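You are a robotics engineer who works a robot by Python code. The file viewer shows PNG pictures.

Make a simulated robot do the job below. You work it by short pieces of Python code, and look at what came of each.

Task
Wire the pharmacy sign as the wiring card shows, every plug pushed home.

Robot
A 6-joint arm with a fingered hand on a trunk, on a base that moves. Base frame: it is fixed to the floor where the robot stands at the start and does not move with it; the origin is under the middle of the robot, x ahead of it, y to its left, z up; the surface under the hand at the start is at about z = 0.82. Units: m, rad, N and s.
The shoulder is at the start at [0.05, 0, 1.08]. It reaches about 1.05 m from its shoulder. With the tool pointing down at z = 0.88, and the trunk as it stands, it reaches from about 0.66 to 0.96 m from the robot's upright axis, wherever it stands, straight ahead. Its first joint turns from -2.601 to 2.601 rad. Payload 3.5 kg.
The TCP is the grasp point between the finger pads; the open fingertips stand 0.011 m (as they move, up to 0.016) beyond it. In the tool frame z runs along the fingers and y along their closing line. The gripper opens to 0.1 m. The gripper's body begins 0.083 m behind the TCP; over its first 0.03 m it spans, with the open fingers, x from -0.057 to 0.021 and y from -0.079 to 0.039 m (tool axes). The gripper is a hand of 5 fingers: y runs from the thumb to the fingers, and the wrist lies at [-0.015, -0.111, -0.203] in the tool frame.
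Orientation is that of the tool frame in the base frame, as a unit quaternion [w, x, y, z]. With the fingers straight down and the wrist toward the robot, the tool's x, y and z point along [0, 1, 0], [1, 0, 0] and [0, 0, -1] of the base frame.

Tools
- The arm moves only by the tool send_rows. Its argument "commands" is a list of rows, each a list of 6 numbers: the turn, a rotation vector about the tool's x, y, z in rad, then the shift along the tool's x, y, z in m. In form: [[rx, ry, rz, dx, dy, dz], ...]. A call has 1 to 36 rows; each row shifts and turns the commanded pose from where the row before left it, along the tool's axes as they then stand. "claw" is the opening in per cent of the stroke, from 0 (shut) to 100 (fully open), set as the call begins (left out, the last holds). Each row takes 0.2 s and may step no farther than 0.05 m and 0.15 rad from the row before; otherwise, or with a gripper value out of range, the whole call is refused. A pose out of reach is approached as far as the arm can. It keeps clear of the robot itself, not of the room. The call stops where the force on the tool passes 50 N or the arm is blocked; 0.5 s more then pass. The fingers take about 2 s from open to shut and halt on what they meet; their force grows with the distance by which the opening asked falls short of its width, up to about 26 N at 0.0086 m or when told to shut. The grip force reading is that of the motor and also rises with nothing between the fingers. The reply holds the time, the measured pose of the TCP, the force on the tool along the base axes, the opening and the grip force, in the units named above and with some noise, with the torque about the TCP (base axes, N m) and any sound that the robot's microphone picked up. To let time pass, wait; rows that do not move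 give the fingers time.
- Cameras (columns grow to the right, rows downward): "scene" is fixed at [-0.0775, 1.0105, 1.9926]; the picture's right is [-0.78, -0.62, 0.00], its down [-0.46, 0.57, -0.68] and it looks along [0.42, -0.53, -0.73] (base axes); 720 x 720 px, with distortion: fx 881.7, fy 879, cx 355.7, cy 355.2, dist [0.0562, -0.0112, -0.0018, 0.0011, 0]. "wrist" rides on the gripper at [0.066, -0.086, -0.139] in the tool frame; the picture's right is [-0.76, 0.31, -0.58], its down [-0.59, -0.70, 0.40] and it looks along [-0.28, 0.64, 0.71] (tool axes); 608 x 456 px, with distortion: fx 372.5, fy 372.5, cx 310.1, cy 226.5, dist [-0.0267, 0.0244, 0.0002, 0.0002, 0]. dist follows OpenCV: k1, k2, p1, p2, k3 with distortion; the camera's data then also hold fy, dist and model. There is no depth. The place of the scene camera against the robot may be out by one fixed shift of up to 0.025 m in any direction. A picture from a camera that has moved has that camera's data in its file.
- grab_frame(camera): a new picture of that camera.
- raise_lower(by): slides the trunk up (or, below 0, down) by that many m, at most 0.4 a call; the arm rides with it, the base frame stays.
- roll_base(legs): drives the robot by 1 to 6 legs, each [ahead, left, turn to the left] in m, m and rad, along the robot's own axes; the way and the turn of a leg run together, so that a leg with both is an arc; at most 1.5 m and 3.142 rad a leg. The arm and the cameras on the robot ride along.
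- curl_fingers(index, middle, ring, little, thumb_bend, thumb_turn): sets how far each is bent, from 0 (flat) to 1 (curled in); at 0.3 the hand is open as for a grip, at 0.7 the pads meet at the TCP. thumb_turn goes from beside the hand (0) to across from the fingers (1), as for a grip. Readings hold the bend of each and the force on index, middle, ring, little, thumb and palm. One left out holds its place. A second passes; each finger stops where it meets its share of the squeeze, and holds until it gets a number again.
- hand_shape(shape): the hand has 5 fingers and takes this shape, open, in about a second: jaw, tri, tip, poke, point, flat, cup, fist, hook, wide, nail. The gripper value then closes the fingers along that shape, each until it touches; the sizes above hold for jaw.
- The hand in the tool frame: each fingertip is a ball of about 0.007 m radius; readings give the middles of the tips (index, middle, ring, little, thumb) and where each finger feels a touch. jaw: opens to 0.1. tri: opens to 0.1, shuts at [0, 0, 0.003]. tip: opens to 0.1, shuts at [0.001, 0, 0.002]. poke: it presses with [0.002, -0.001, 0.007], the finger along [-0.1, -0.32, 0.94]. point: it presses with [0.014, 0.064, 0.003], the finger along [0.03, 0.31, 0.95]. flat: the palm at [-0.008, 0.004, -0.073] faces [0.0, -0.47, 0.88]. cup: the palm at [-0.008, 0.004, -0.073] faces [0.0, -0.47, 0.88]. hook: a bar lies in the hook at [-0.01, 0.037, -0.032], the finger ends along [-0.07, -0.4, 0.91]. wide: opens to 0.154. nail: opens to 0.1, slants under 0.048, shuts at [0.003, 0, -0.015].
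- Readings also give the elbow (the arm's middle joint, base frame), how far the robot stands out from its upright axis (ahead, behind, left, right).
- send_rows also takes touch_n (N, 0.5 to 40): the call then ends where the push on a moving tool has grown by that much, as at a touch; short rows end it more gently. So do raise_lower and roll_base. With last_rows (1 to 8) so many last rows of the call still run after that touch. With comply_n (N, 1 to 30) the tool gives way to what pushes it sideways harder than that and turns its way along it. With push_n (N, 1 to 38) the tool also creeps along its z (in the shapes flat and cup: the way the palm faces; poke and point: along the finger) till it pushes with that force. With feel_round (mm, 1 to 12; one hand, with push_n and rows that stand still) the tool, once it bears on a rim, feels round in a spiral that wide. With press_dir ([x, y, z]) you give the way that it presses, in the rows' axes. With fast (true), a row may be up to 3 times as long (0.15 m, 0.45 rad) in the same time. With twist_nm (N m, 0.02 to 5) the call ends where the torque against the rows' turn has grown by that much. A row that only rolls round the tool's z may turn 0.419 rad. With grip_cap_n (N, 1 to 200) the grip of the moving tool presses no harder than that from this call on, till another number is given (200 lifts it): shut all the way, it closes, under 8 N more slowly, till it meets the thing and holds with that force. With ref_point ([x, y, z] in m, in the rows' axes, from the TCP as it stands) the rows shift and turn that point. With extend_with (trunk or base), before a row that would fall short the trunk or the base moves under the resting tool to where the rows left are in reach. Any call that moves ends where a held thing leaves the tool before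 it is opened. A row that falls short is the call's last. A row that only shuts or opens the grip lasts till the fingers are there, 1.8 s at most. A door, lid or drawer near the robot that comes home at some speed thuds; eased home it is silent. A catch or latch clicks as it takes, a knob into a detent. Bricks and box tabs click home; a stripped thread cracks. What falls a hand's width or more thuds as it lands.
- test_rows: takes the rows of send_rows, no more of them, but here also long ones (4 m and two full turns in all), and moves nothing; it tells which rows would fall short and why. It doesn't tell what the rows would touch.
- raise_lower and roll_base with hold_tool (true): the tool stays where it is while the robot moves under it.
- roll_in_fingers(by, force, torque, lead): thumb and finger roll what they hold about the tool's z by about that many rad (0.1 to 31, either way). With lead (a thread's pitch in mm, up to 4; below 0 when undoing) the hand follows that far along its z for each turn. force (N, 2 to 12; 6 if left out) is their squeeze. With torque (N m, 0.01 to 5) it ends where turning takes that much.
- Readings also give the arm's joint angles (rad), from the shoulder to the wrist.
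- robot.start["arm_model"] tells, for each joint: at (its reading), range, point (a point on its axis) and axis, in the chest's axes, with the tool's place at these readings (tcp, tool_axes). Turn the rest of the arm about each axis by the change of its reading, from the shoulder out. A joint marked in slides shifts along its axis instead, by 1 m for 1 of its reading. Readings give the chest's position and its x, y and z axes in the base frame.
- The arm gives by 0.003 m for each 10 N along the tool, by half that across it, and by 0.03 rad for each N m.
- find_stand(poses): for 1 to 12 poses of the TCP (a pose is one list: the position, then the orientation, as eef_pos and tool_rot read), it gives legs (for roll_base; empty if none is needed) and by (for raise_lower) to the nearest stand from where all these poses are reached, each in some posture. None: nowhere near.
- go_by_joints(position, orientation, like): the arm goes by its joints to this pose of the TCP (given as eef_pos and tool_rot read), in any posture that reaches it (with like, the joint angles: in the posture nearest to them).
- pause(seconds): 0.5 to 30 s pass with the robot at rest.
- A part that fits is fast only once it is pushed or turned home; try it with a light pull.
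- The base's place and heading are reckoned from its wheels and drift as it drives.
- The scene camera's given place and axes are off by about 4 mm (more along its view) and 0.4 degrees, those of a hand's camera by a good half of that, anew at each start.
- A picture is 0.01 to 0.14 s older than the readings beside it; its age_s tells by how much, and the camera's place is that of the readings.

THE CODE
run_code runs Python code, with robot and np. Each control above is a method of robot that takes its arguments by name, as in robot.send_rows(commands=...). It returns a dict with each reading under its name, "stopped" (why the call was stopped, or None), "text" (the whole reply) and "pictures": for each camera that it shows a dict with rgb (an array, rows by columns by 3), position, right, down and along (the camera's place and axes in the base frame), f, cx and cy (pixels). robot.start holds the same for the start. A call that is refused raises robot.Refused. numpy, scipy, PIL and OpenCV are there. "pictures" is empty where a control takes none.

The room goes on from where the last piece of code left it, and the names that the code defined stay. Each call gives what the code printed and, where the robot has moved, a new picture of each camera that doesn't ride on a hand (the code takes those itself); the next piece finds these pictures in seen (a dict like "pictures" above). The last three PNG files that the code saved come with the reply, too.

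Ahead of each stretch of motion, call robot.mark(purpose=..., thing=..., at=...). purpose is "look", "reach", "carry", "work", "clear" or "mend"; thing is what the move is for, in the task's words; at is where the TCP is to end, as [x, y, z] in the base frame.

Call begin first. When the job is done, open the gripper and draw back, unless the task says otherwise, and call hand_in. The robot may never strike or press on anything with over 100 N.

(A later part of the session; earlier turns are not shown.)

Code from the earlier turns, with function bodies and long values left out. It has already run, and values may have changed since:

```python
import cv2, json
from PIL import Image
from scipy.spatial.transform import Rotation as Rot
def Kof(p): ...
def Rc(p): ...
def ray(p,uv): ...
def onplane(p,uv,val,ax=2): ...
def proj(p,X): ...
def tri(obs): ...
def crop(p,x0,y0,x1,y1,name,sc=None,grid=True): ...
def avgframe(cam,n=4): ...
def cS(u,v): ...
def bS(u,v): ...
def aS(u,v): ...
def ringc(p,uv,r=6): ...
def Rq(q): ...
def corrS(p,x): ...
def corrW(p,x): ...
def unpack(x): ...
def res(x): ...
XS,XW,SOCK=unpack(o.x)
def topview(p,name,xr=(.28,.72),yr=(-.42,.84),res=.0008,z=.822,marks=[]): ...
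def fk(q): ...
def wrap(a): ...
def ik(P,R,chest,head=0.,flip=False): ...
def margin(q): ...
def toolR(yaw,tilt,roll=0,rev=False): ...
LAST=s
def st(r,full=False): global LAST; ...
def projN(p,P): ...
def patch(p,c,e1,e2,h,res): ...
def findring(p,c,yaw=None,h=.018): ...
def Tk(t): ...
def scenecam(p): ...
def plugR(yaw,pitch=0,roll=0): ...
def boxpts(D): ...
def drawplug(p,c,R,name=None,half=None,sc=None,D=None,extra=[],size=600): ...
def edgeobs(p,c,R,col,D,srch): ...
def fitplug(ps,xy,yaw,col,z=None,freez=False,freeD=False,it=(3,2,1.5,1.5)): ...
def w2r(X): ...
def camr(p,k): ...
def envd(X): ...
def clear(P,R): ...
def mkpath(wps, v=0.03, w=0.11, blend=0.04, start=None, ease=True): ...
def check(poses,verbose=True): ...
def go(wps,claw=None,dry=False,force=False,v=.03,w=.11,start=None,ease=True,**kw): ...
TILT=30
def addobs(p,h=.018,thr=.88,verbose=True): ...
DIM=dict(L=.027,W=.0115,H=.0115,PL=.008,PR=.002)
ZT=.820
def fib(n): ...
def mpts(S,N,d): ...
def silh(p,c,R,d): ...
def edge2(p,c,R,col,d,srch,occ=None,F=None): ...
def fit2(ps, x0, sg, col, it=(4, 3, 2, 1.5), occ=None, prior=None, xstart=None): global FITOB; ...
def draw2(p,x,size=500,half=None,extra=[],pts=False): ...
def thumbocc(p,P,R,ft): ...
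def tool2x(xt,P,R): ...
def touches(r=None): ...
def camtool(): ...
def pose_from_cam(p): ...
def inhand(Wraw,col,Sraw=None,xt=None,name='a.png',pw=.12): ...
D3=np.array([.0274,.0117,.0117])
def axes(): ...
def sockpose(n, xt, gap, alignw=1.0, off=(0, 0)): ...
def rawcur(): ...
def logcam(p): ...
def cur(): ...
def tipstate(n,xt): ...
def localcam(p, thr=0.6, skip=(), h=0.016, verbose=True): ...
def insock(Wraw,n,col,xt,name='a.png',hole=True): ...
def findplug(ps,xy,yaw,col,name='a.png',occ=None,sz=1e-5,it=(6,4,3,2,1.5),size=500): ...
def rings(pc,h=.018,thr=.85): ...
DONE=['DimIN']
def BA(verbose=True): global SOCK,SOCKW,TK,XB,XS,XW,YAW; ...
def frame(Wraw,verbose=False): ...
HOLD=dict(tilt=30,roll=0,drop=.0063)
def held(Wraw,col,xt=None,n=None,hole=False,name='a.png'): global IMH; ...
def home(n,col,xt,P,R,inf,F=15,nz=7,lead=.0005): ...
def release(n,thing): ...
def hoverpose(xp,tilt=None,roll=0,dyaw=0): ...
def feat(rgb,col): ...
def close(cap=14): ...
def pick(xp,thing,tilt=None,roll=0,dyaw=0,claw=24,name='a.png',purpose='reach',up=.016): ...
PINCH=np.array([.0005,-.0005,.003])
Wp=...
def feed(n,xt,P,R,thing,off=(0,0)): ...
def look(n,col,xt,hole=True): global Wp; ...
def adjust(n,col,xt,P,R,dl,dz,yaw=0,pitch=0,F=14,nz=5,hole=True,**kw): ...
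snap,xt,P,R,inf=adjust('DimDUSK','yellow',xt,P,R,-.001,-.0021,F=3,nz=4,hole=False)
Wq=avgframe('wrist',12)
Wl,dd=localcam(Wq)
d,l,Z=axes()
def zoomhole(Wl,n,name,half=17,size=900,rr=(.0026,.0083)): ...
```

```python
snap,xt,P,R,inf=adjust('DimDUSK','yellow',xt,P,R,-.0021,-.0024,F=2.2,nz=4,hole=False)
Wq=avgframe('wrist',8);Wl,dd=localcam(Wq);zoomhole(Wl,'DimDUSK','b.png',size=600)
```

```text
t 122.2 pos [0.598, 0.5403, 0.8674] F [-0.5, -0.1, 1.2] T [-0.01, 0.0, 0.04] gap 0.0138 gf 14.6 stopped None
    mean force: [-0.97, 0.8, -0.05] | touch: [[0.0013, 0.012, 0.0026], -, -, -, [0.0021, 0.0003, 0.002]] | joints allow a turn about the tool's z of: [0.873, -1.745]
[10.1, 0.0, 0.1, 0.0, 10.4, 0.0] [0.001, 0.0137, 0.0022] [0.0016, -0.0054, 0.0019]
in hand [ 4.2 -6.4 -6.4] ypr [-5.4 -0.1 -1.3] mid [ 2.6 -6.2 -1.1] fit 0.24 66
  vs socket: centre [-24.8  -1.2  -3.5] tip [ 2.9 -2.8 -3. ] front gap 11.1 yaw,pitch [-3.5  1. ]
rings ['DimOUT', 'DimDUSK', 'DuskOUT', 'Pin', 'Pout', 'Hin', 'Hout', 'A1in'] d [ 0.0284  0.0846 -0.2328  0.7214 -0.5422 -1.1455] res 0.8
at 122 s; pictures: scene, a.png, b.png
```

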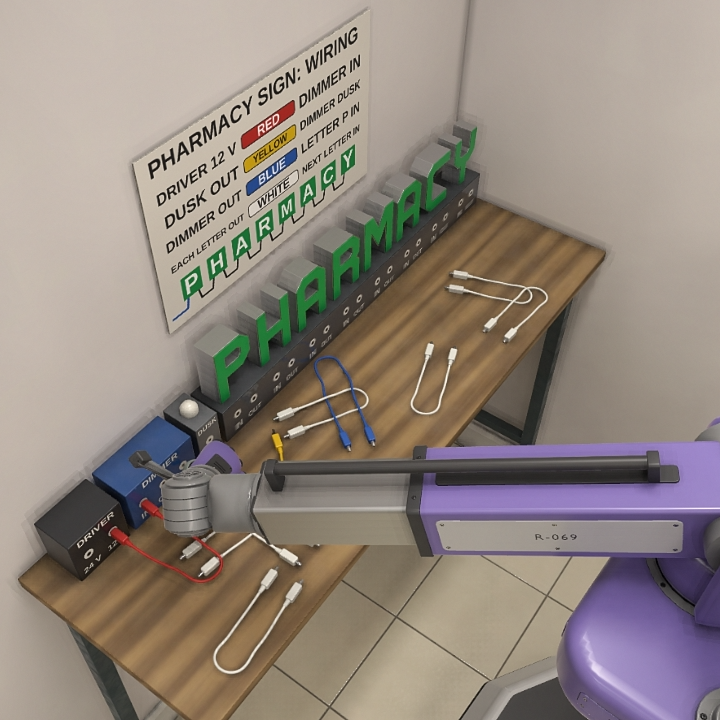

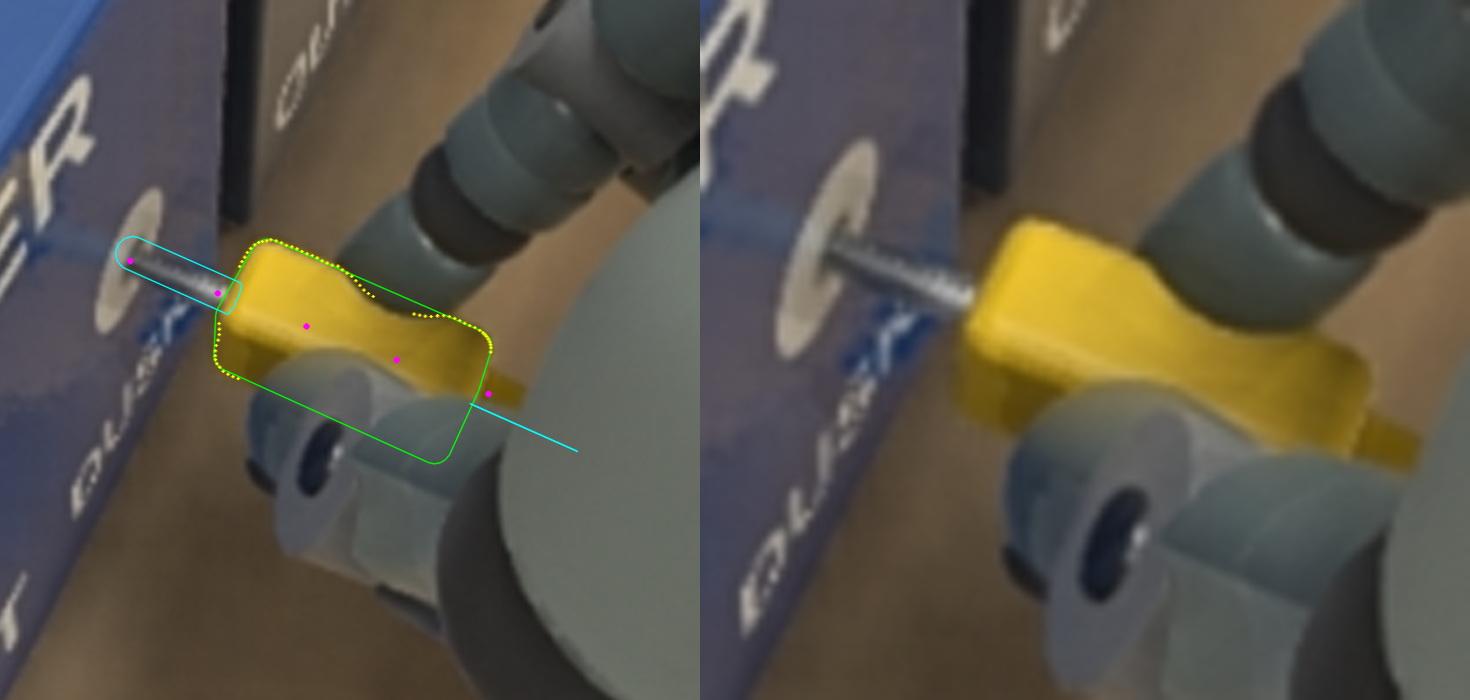

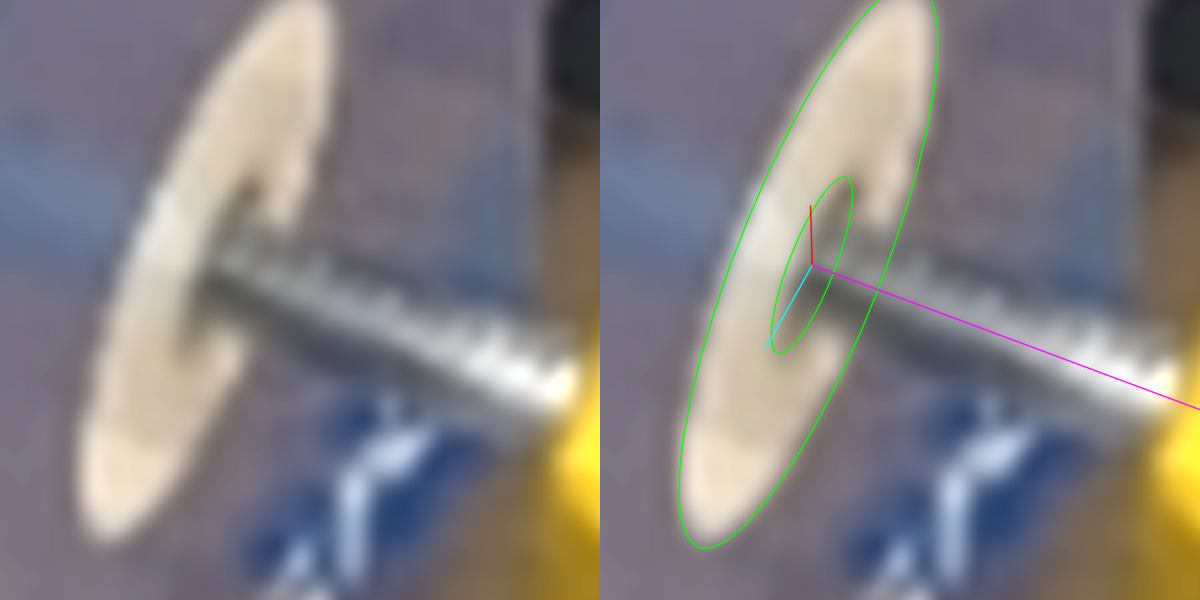

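```python
HOLD['drop']=.0053
xt,P,R,inf=look('DimDUSK','yellow',xt,True)
snap,xt,P,R,inf=adjust('DimDUSK','yellow',xt,P,R,0,.0003,F=13,nz=8,grip_cap_n=22)
```

```text
in hand [ 3.8 -5.3 -4.7] ypr [-3.8  2.3 -4.5] mid [ 2.6 -6.2 -1.1] fit 0.29 66
  vs socket: centre [-25.3  -0.1  -1.8] tip [ 2.4 -1.1 -0.1] front gap 11.6 yaw,pitch [-1.9  3.4]
t 124.3 pos [0.6037, 0.539, 0.8684] F [-9.1, 1.1, 1.0] T [-0.01, 0.04, -0.11] gap 0.0106 gf 21.9 stopped None
    mean force: [-6.55, -0.63, 0.75] | touch: [[0.001, 0.0122, 0.0037], -, -, -, [0.0012, -0.0002, 0.0019]] | joints allow a turn about the tool's z of: [0.873, -1.745]
[18.4, 0.0, 0.1, 0.0, 19.4, 0.0] [0.001, 0.0137, 0.0022] [0.0008, -0.0052, 0.0022]
in hand [ 2.1 -6.1 -5.6] ypr [-0.3  2.9 -6.6] mid [ 2.4 -6.  -1.9] fit 0.35 58
  vs socket: centre [-19.6  -1.4  -1.4] tip [ 8.  -0.7  0.5] front gap 5.9 yaw,pitch [1.4 3.9]
at 124 s; pictures: scene, a.png
```

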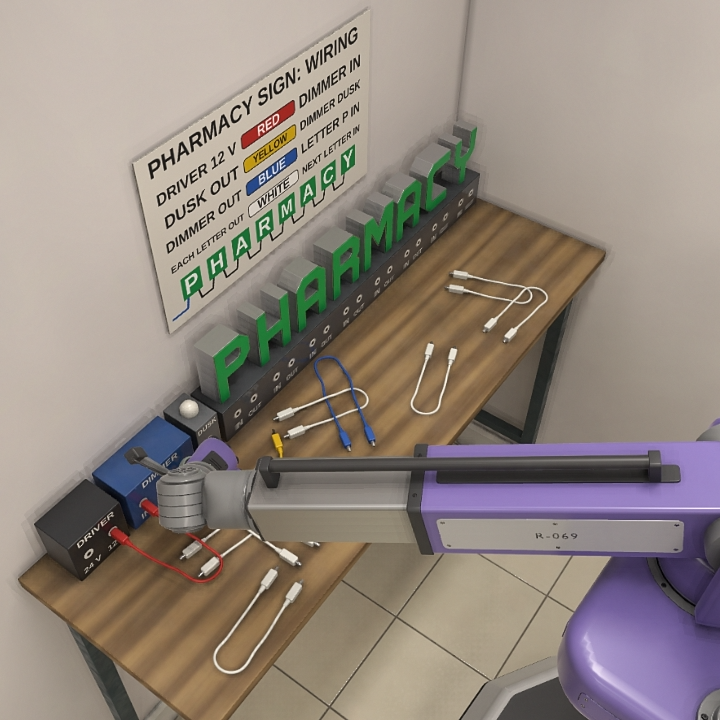

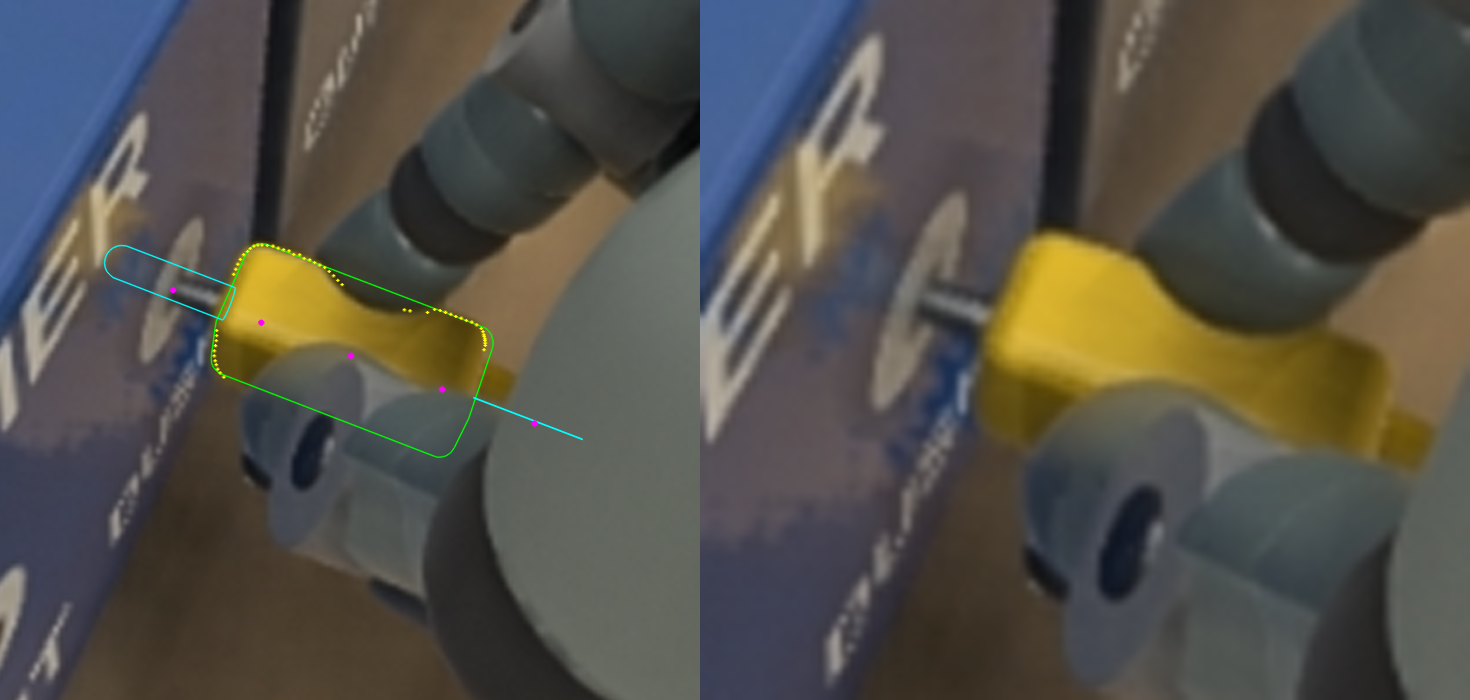

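```python
snap,xt,P,R,inf=adjust('DimDUSK','yellow',xt,P,R,0.0003,0,F=16,nz=7)
```

```text
t 126.1 pos [0.6092, 0.5395, 0.869] F [-9.3, -1.4, 2.3] T [0.02, 0.01, -0.11] gap 0.0106 gf 21.9 stopped None
    mean force: [-10.58, -1.24, 1.84] | touch: [[0.0013, 0.0127, 0.0031], -, -, -, [0.0008, -0.0001, 0.0016]] | joints allow a turn about the tool's z of: [0.873, -1.745] | heard: snap
[18.7, 0.0, 0.0, 0.0, 19.2, 0.0] [0.001, 0.0137, 0.0022] [0.0008, -0.0052, 0.0022]
in hand [ 2.2 -6.4 -5.8] ypr [  0.3   3.7 -11.4] mid [ 2.1 -6.3 -1.5] fit 0.29 61
  vs socket: centre [-14.3  -1.1  -1.5] tip [13.3 -0.2  0.9] front gap 0.6 yaw,pitch [1.9 4.8]
at 126 s; pictures: scene, a.png
```

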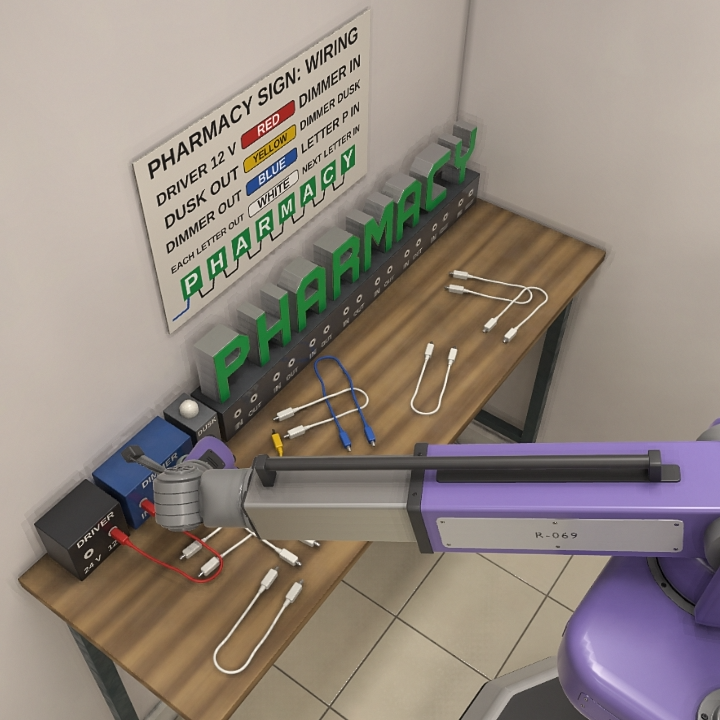

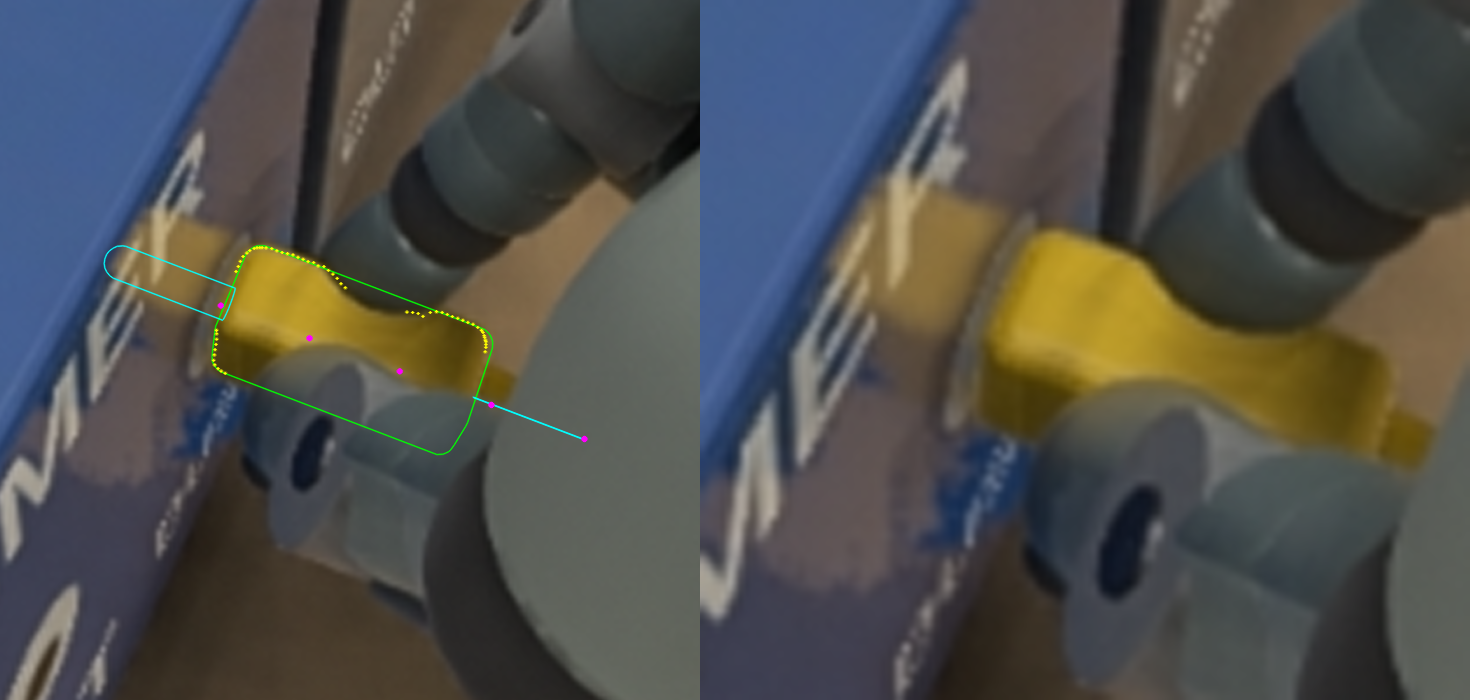

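```python
Sn=avgframe('scene');Sl=scenecam(Sn);Wl=corrW(Wp,XW)
c=onplane(Sl,(277.5,441),.826);print(c)
xy5=findplug([Sl],c,-35,'yellow','a.png')
topview(Sl,'b.png',xr=(.44,.66),yr=(.26,.52),res=.00025,z=.826);Image.fromarray(Wp['rgb']).resize((1216,912),Image.BICUBIC).save('c.png')
```

```text
[0.5636 0.3908 0.826 ]
plug [0.5644 0.3916 0.8258] yaw -30.4 0.23 36
at 126 s; pictures: a.png, b.png, c.png
```

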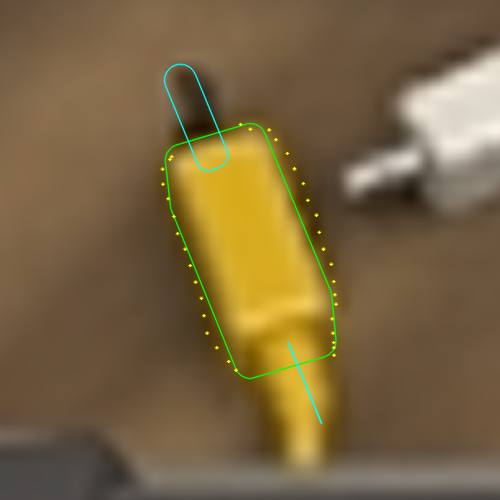

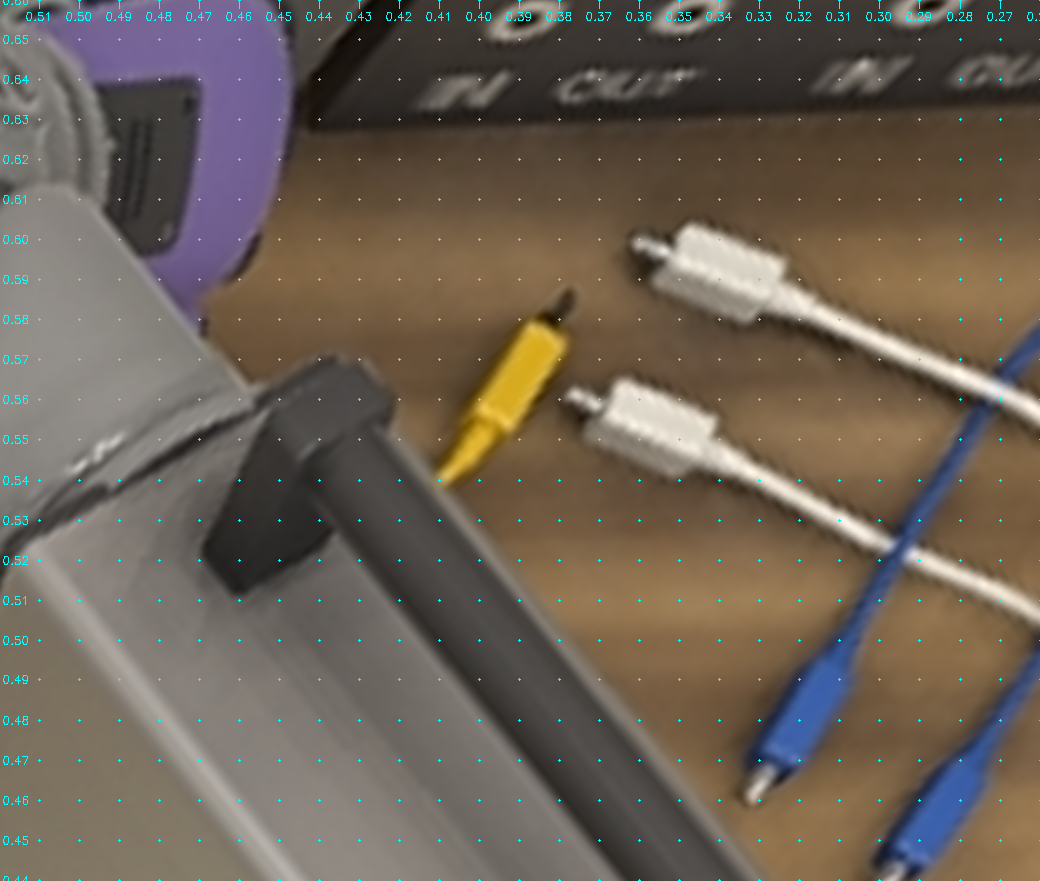

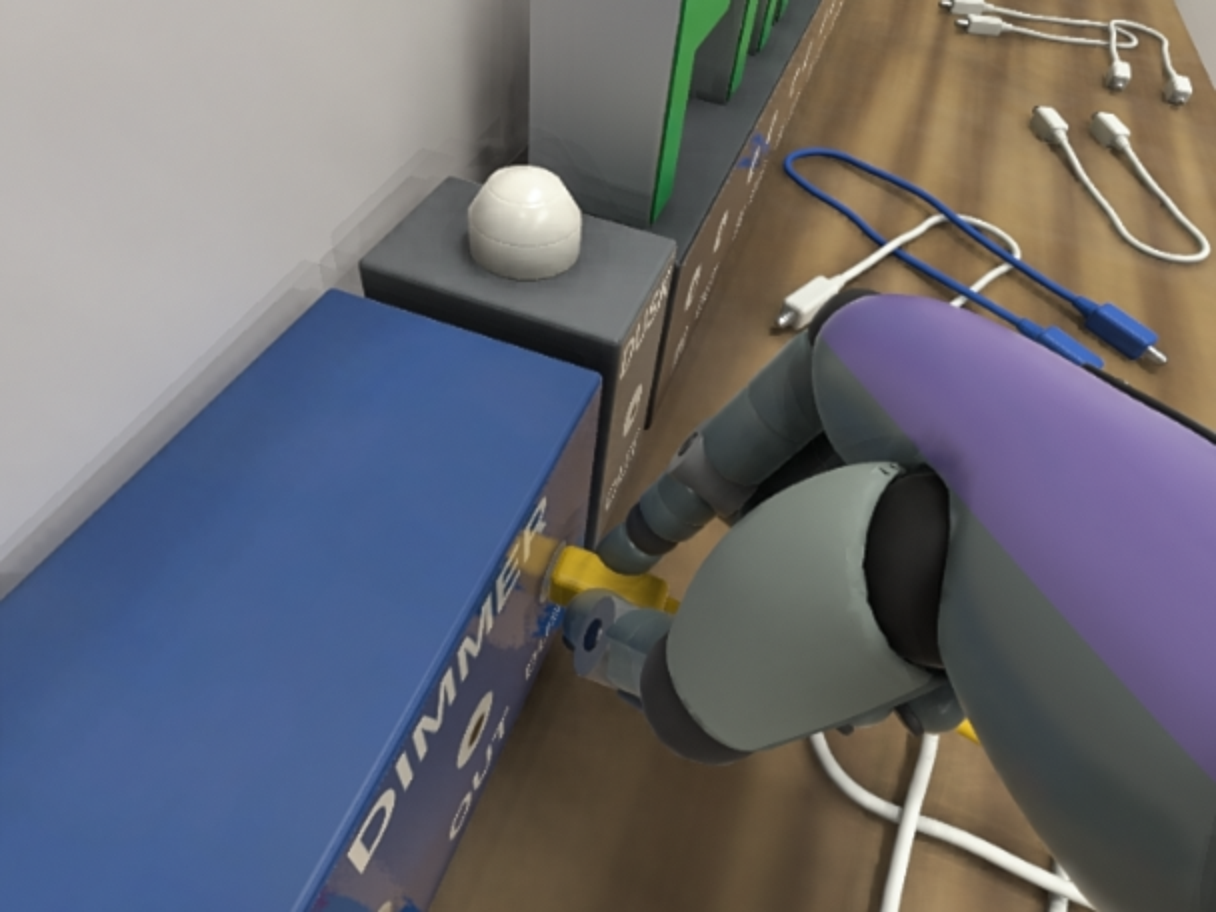

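```python
def release(n,thing,claw=25):
    d,l,Z=axes();P,R=cur();F=np.array(LAST['ft_force']);back=float(np.clip(-F@d*.0004,.003,.006))
    robot.mark(purpose='clear',thing=thing,at=(P+[-.02,0,.035]).tolist())
    st(robot.send_rows(commands=[[0,0,0,*(R.T@d*-back)]]+[[0]*6]*3,claw=claw));DONE.append(n)
    ft=LAST['fingertips'];print(ft[0],ft[4],LAST['finger forces'])
    if max(LAST['finger forces'])>1.2:st(robot.send_rows(commands=[[0]*6],claw=claw+4));print(LAST['finger forces'])
    return cur()
def hoverpose(xp,tilt=None,roll=-1.5,dyaw=0,back=.0015,left=0):
    Rg=toolR(np.degrees(xp[3])+dyaw,tilt or TILT,roll);M=plugR(xp[3])
    Pt=np.array([xp[0],xp[1],ZT+.0103])-M[:,0]*back+M[:,1]*left-Rg@PINCH
    return Pt,Rg,Pt+Rg@np.array([-.010,-.004,-.040])
def pick(xp,thing,claw=24,name='a.png',purpose='reach',up=.016,cap=14,**kw):
    Pt,Rg,_=hoverpose(xp,**kw);robot.mark(purpose=purpose,thing=thing,at=Pt.tolist())
    go([(Pt+[0,0,up],Rg,.005),(Pt+[0,0,-.006],Rg,.003)],w=.07,claw=claw,ease=False,touch_n=2.0,force=True)
    Wp=avgframe('wrist',2);P,R=cur();Wl=corrW(Wp,XW)
    im=draw2(Wl,xp,500,half=60);z=(P[2]+LAST['eef_pos'][2])/2;print(LAST['finger forces'],'TCP z %.4f'%z)
    ok=z<.8345 and close(cap)
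    Wp=avgframe('wrist',2);Image.fromarray(np.hstack([im,draw2(corrW(Wp,XW),xp,500,half=60)])).save(name)
    return ok
def hoverlook(xp,col,add=True):
    global Wp,Sn,Sl,Wl
    Wp=avgframe('wrist');Sn=avgframe('scene',2);logcam(Wp)
    if add:addobs(Wp,verbose=False)
    Sl=scenecam(Sn);Wl=corrW(Wp,XW);Image.fromarray(Wp['rgb']).resize((1216,912),Image.BICUBIC).save('c.png')
    return findplug([Wl],xp[:2],np.degrees(xp[3]),col)
P,R=release('DimDUSK','yellow plug in DIMMER DUSK')
Pt,Rg,Ph=hoverpose(xy5,back=.0055,left=.0015)
robot.mark(purpose='reach',thing='yellow cable, second plug',at=Pt.tolist())
go([(P+[-.018,0,.035],R,.02),((P+Ph)/2+[-.01,0,.04],toolR(-15,30)),(Ph,Rg,.02)],claw=21)
xy5=hoverlook(xy5,'yellow');xD=findplug([Wl],(.5535,.3568),67,'white',None)
```

```text
t 127.4 pos [0.609, 0.5396, 0.8673] F [-0.2, 0.3, 0.8] T [0.01, 0.02, -0.02] gap 0.0265 gf 0.2 stopped None
    mean force: [-0.56, 0.05, 0.75] | joints allow a turn about the tool's z of: [0.873, -1.745]
[0.0001, 0.0238, 0.0037] [-0.0005, -0.0205, 0.0027] [0.0, 0.0, 0.1, 0.0, 0.1, 0.0]
rows 12 margin 0.25 at 11 [-0.41  1.32  0.    0.16 -0.76 -1.66  2.75] clear 0.031 (part 8 at 0) jump 0.07
t 130.2 pos [0.5354, 0.4153, 0.8627] F [-0.2, 1.2, -0.5] T [0.01, -0.02, 0.01] gap 0.0234 gf 0.1 stopped None
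    joints allow a turn about the tool's z of: [0.349, -2.094]
  err [-0.7919 -0.5572  1.4465] [ 0.14 -0.26 -0.39]
plug [0.5638 0.3903 0.8258] yaw -33.3 0.25 107
plug [0.5531 0.3554 0.8258] yaw 66.7 0.2 80
at 130 s; pictures: scene, c.png, a.png
```

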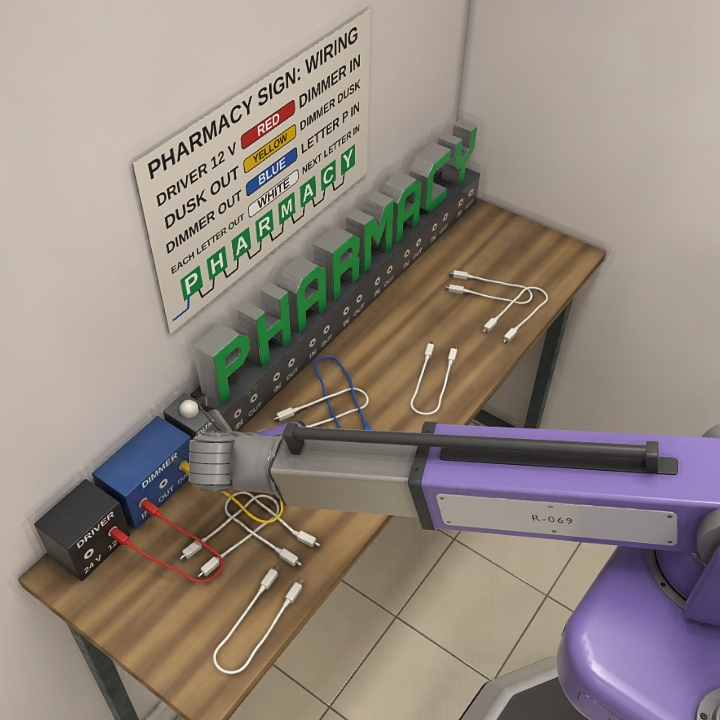

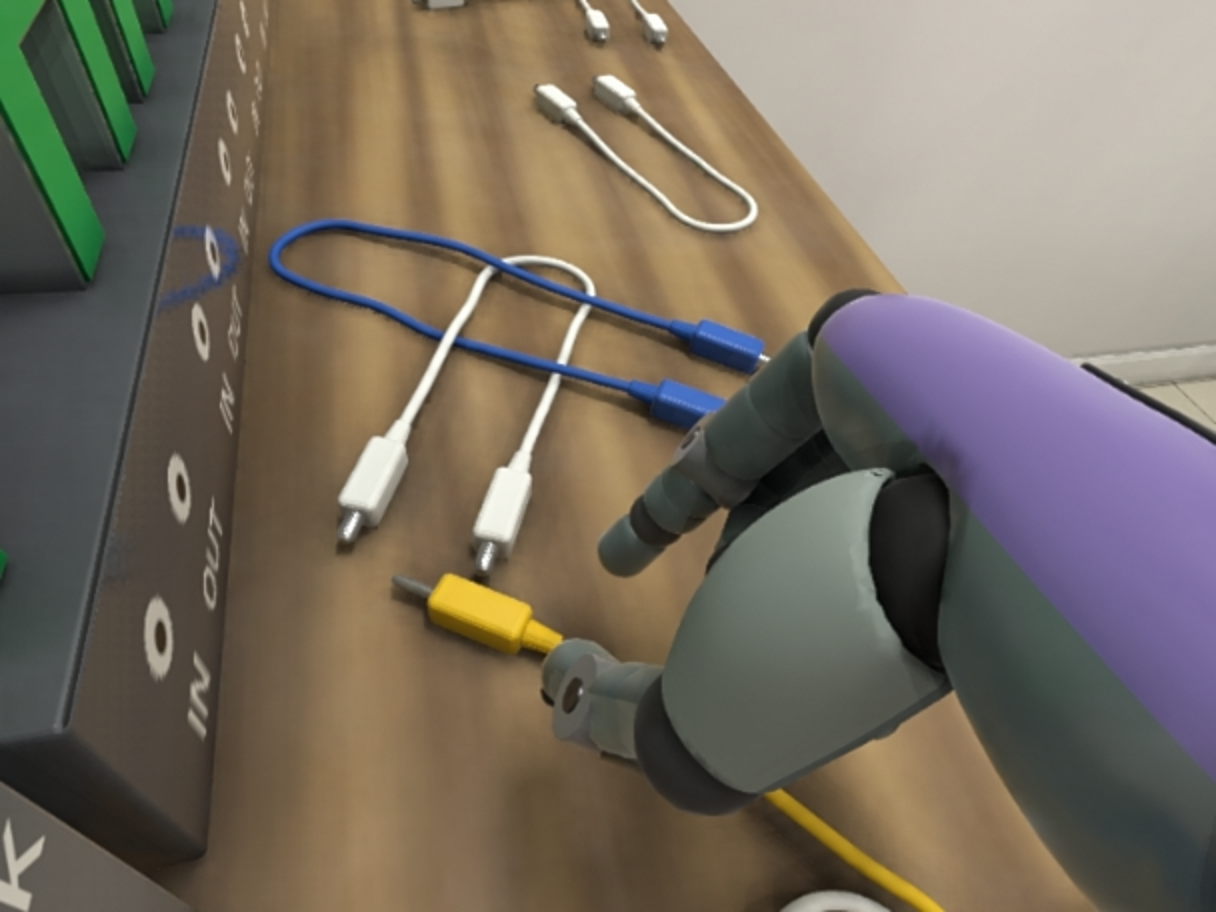

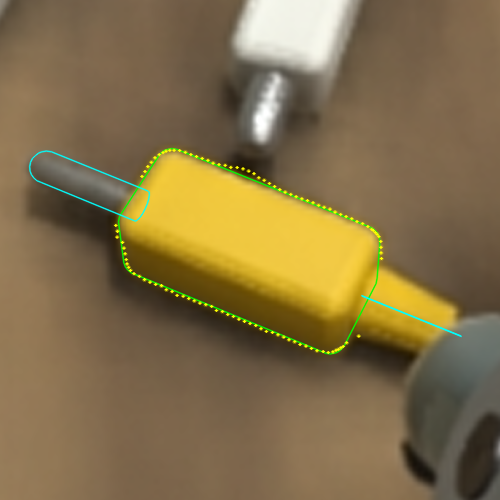

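```python
ok=pick(xy5,'yellow cable, second plug',claw=21,back=.0055,left=.001)
HOLD['drop']=.0053
if ok:
    XT1=(toolR(0,30).T@np.array([.007,-.003,-.0053]),toolR(0,TILT).T)
    P,R=cur();Pp,Rp=sockpose('DuskOUT',XT1,.014,0);robot.mark(purpose='carry',thing='yellow plug to DUSK OUT',at=Pp.tolist())
    go([(P+[0,.003,.025],R,.01),(Pp+[-.012,-.015,.004],Rp,.02),(Pp,Rp,.012)],w=.08)
    print(LAST['finger forces'],LAST['fingertips'][0],LAST['fingertips'][4])
    Wp=avgframe('wrist');addobs(Wp,verbose=False);xt,P,R,inf=held(Wp,'yellow',XT1,'DuskOUT',False,'b.png');Image.fromarray(Wp['rgb']).resize((1216,912),Image.BICUBIC).save('c.png')
```

```text
rows 15 margin 0.22 at 14 [-0.36  1.27  0.    0.19 -0.76 -1.63  2.78] clear 0.003 (part 7 at 14) jump 0.01
t 133.5 pos [0.5578, 0.3964, 0.8338] F [0.1, 0.7, 0.4] T [0.01, 0.03, -0.02] gap 0.0244 gf 0.0 stopped stopped in row 14: the force on the tool changed by as much as was asked; the commanded pose now lies on the row's line, as far along as the tool got
    touch: [-, -, -, -, [-0.0044, -0.0195, 0.011]] | joints allow a turn about the tool's z of: [0.349, -2.269] | stopped in row 14: the force on the tool changed by as much as was asked; the commanded pose now lies on the row's line, as far along as the tool got
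  err [0.9848 0.6453 6.472 ] [-0.23  0.    0.12]
[0.1, 0.1, 0.0, 0.1, 0.7, 0.0] TCP z 0.8335
t 135.7 pos [0.5586, 0.3962, 0.8323] F [-1.0, 0.6, 2.0] T [-0.02, 0.0, 0.02] gap 0.0092 gf 11.8 stopped None
    touch: [[0.002, 0.01, 0.0027], -, -, -, [-0.0002, -0.0017, 0.0012]] | joints allow a turn about the tool's z of: [0.349, -2.269]
[9.9, 0.1, 0.1, 0.0, 10.3, 0.1] [0.0011, 0.0145, 0.0032] [-0.0001, -0.0068, 0.0017]
rows 15 margin 0.22 at 0 [-0.37  1.28  0.    0.19 -0.76 -1.64  2.78] clear 0.010 (part 7 at 0) jump 0.05
t 139.1 pos [0.5802, 0.4762, 0.8701] F [-1.1, 0.5, 0.0] T [-0.04, -0.03, 0.04] gap 0.0088 gf 6.4 stopped None
    touch: [[0.0012, 0.0101, 0.0034], -, -, -, [0.0004, -0.0021, 0.0024]] | joints allow a turn about the tool's z of: [1.047, -1.745]
  err [ 0.4132  0.4733 -1.3885] [-0.05  0.25 -0.08]
[5.1, 0.1, 0.0, 0.0, 5.0, 0.0] [0.0009, 0.0156, 0.0038] [0.0004, -0.0082, 0.0026]
in hand [ 6.7 -3.6 -6.2] ypr [-7.2 -3.4 -3.5] mid [ 2.1 -4.  -2.1] fit 0.16 82
  vs socket: centre [-41.2  -1.1  -1.5] tip [-13.8  -4.7  -3.2] front gap 27.6 yaw,pitch [-7.3 -3.6]
at 139 s; pictures: scene, a.png, b.png, c.png
```

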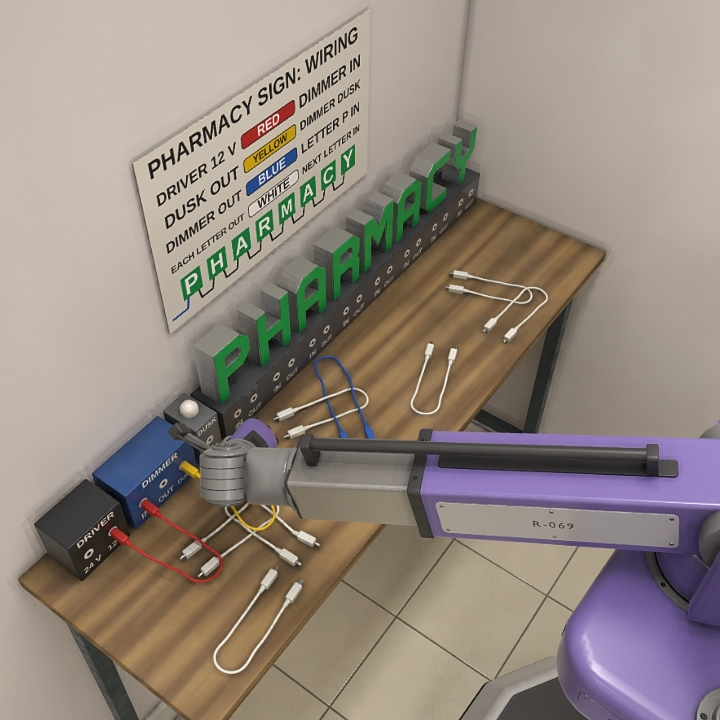

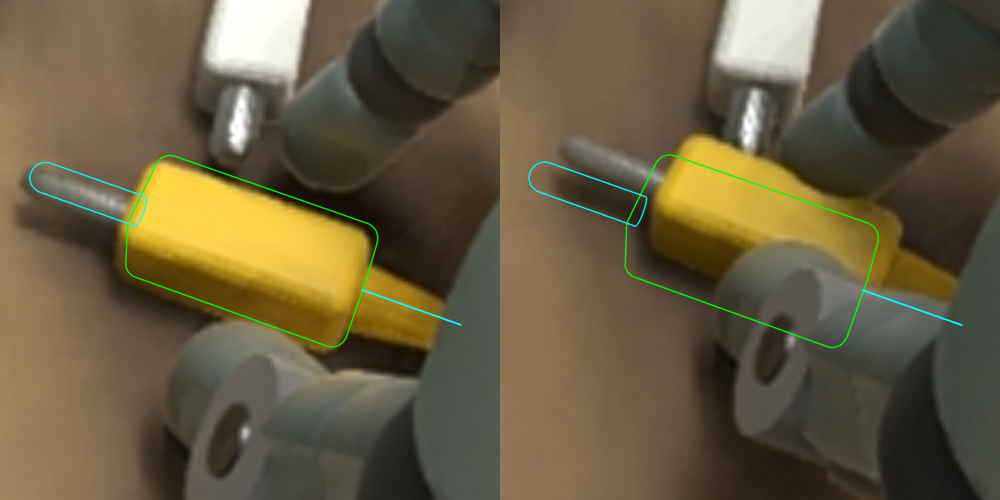

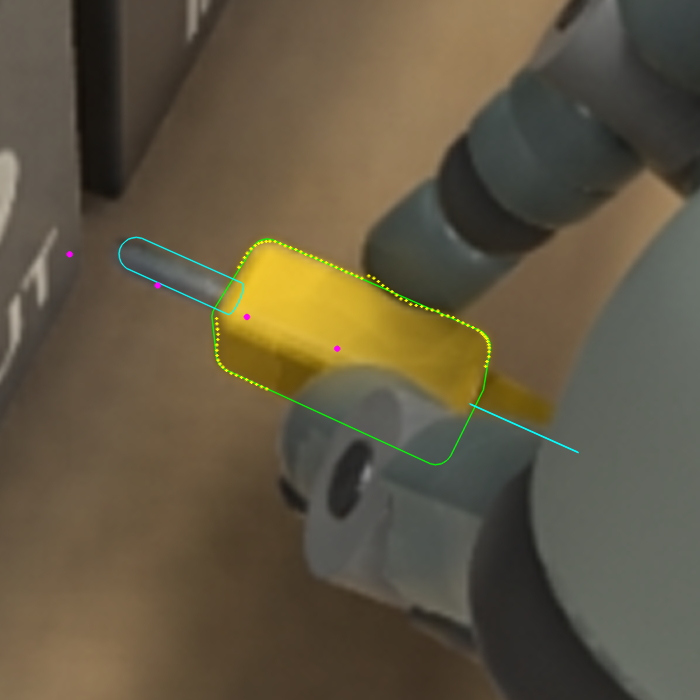

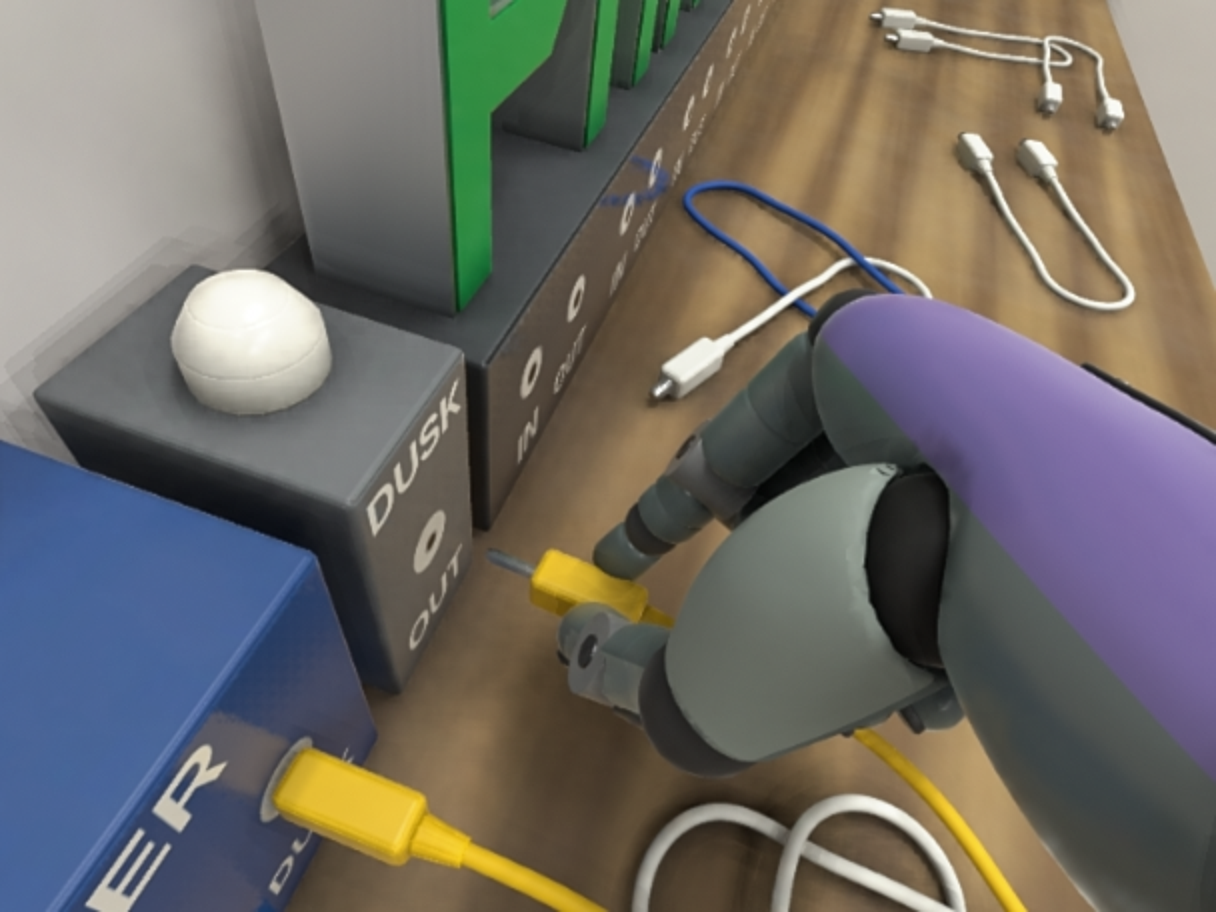

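```python
HOLD.update(yaw=np.radians(-2),sy=.003)
def held(Wraw,col,xt=None,n=None,hole=False,name='a.png'):
    Wl,P,R=frame(Wraw);t=touches();ft=LAST['fingertips'];mid=(np.array(t[0])+t[4])/2;d,l,Z=axes();B=np.array([d,l,Z])
    Rh=toolR(0,HOLD['tilt'],HOLD['roll']);xt=xt or (np.array([0,.0023,.0065]),Rh.T)
    def prior(x):
        c=R.T@(x[:3]-P);Mw=plugR(*x[3:6]);M=Rh@R.T@Mw;a=M[:,0];cp=Rh@c+a*((Rh@(mid-c))@a)
        r=[(mid-c)@(R.T@Mw)[:,1]/.0012,(cp[2]+HOLD['drop'])/.0003,(M[1,0]-HOLD['yaw'])/(.08 if hole else HOLD['sy']),M[2,0]/.2,M[1,2]/.1]
        if hole:v=B@(x[:3]-SOCK[n]);a=B@Mw[:,0];r+=list((v-a*v[0]/a[0])[1:]/.0003)
        return np.array(r)
    x,e,nn=fit2([Wl],tool2x(xt,P,R),[.005]*3+[.3,.3,.3]+[1e-6]*3,col,it=(8,6,4,3,2,1.5),occ=[thumbocc(Wl,P,R,ft)],prior=prior)
    xt=(R.T@(x[:3]-P),R.T@plugR(*x[3:6]));e3=np.degrees(Rot.from_matrix(Rh@xt[1]).as_euler('ZYX'))*[1,-1,1]
    print('in hand',(Rh@xt[0]*1000).round(1),'ypr',e3.round(1),'mid',(Rh@mid*1000).round(1),'fit',e,nn)
    info={}
    if n:
        a=B@plugR(*x[3:6])[:,0];v=B@(x[:3]-SOCK[n]);info=dict(gap=-(v+a*D3[0]/2)[0],yaw=np.arcsin(a[1]),pitch=np.arcsin(a[2]),tip=v+a*(D3[0]/2+DIM['PL']),c=v)
        print('  vs socket: centre',(v*1000).round(1),'tip',(info['tip']*1000).round(1),'front gap %.1f'%(info['gap']*1000),'yaw,pitch',np.degrees(a[1:]).round(1))
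    global IMH;IMH=draw2(Wl,x,700,pts=True,extra=[SOCK[n]-d*k*.01 for k in range(5)] if n else [],half=75)
    if name:Image.fromarray(IMH).save(name)
    return xt,P,R,info
xt,P,R,inf=held(Wp,'yellow',xt,'DuskOUT',False,'c.png')
feed('DuskOUT',xt,P,R,'yellow plug into DUSK OUT')
xt,P,R,inf=look('DuskOUT','yellow',xt,False)
Wl,dd=localcam(avgframe('wrist',8));zoomhole(Wl,'DuskOUT','b.png',size=600)
```

```text
in hand [ 6.4 -3.1 -5.2] ypr [-2.1  4.9 -6.8] mid [ 2.1 -4.  -2.1] fit 0.21 84
  vs socket: centre [-41.6  -0.6  -0.5] tip [-14.   -1.7   1.8] front gap 27.9 yaw,pitch [-2.2  4.7]
rows 12 margin 0.64 at 0 [-0.44  1.33  0.    0.14 -0.82 -1.28  2.36] clear 0.031 (part 8 at 11) jump 0.03
t 141.4 pos [0.5945, 0.477, 0.8709] F [-2.6, -0.1, -0.1] T [0.03, 0.01, -0.02] gap 0.0088 gf 9.0 stopped stopped in row 9: the force on the tool changed by as much as was asked; the commanded pose now lies on the row's line, as far along as the tool got
    touch: [[0.0023, 0.0104, 0.0027], -, -, -, [-0.0006, -0.0016, 0.0021]] | joints allow a turn about the tool's z of: [1.047, -1.571] | stopped in row 9: the force on the tool changed by as much as was asked; the commanded pose now lies on the row's line, as far along as the tool got
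  err [-11.0923  -1.0907   0.6778] [ 0.36  0.04 -0.25]
[8.1, 0.1, 0.1, 0.1, 7.8, 0.0] [0.0014, 0.0135, 0.0034] [0.0003, -0.0084, 0.0022]
in hand [ 6.  -3.3 -5.4] ypr [-2.   1.5 -6.2] mid [ 1.9 -4.4 -1.7] fit 0.31 81
  vs socket: centre [-27.7  -0.2   0.4] tip [-0.1 -0.5 -0.8] front gap 14.0 yaw,pitch [-0.6 -2.5]
rings ['DuskOUT', 'Pin', 'Pout', 'Hin', 'Hout'] d [ 0.3391  0.2714 -0.6081  0.2802  0.3909 -0.1806] res 1.4
at 141 s; pictures: scene, c.png, a.png, b.png
```

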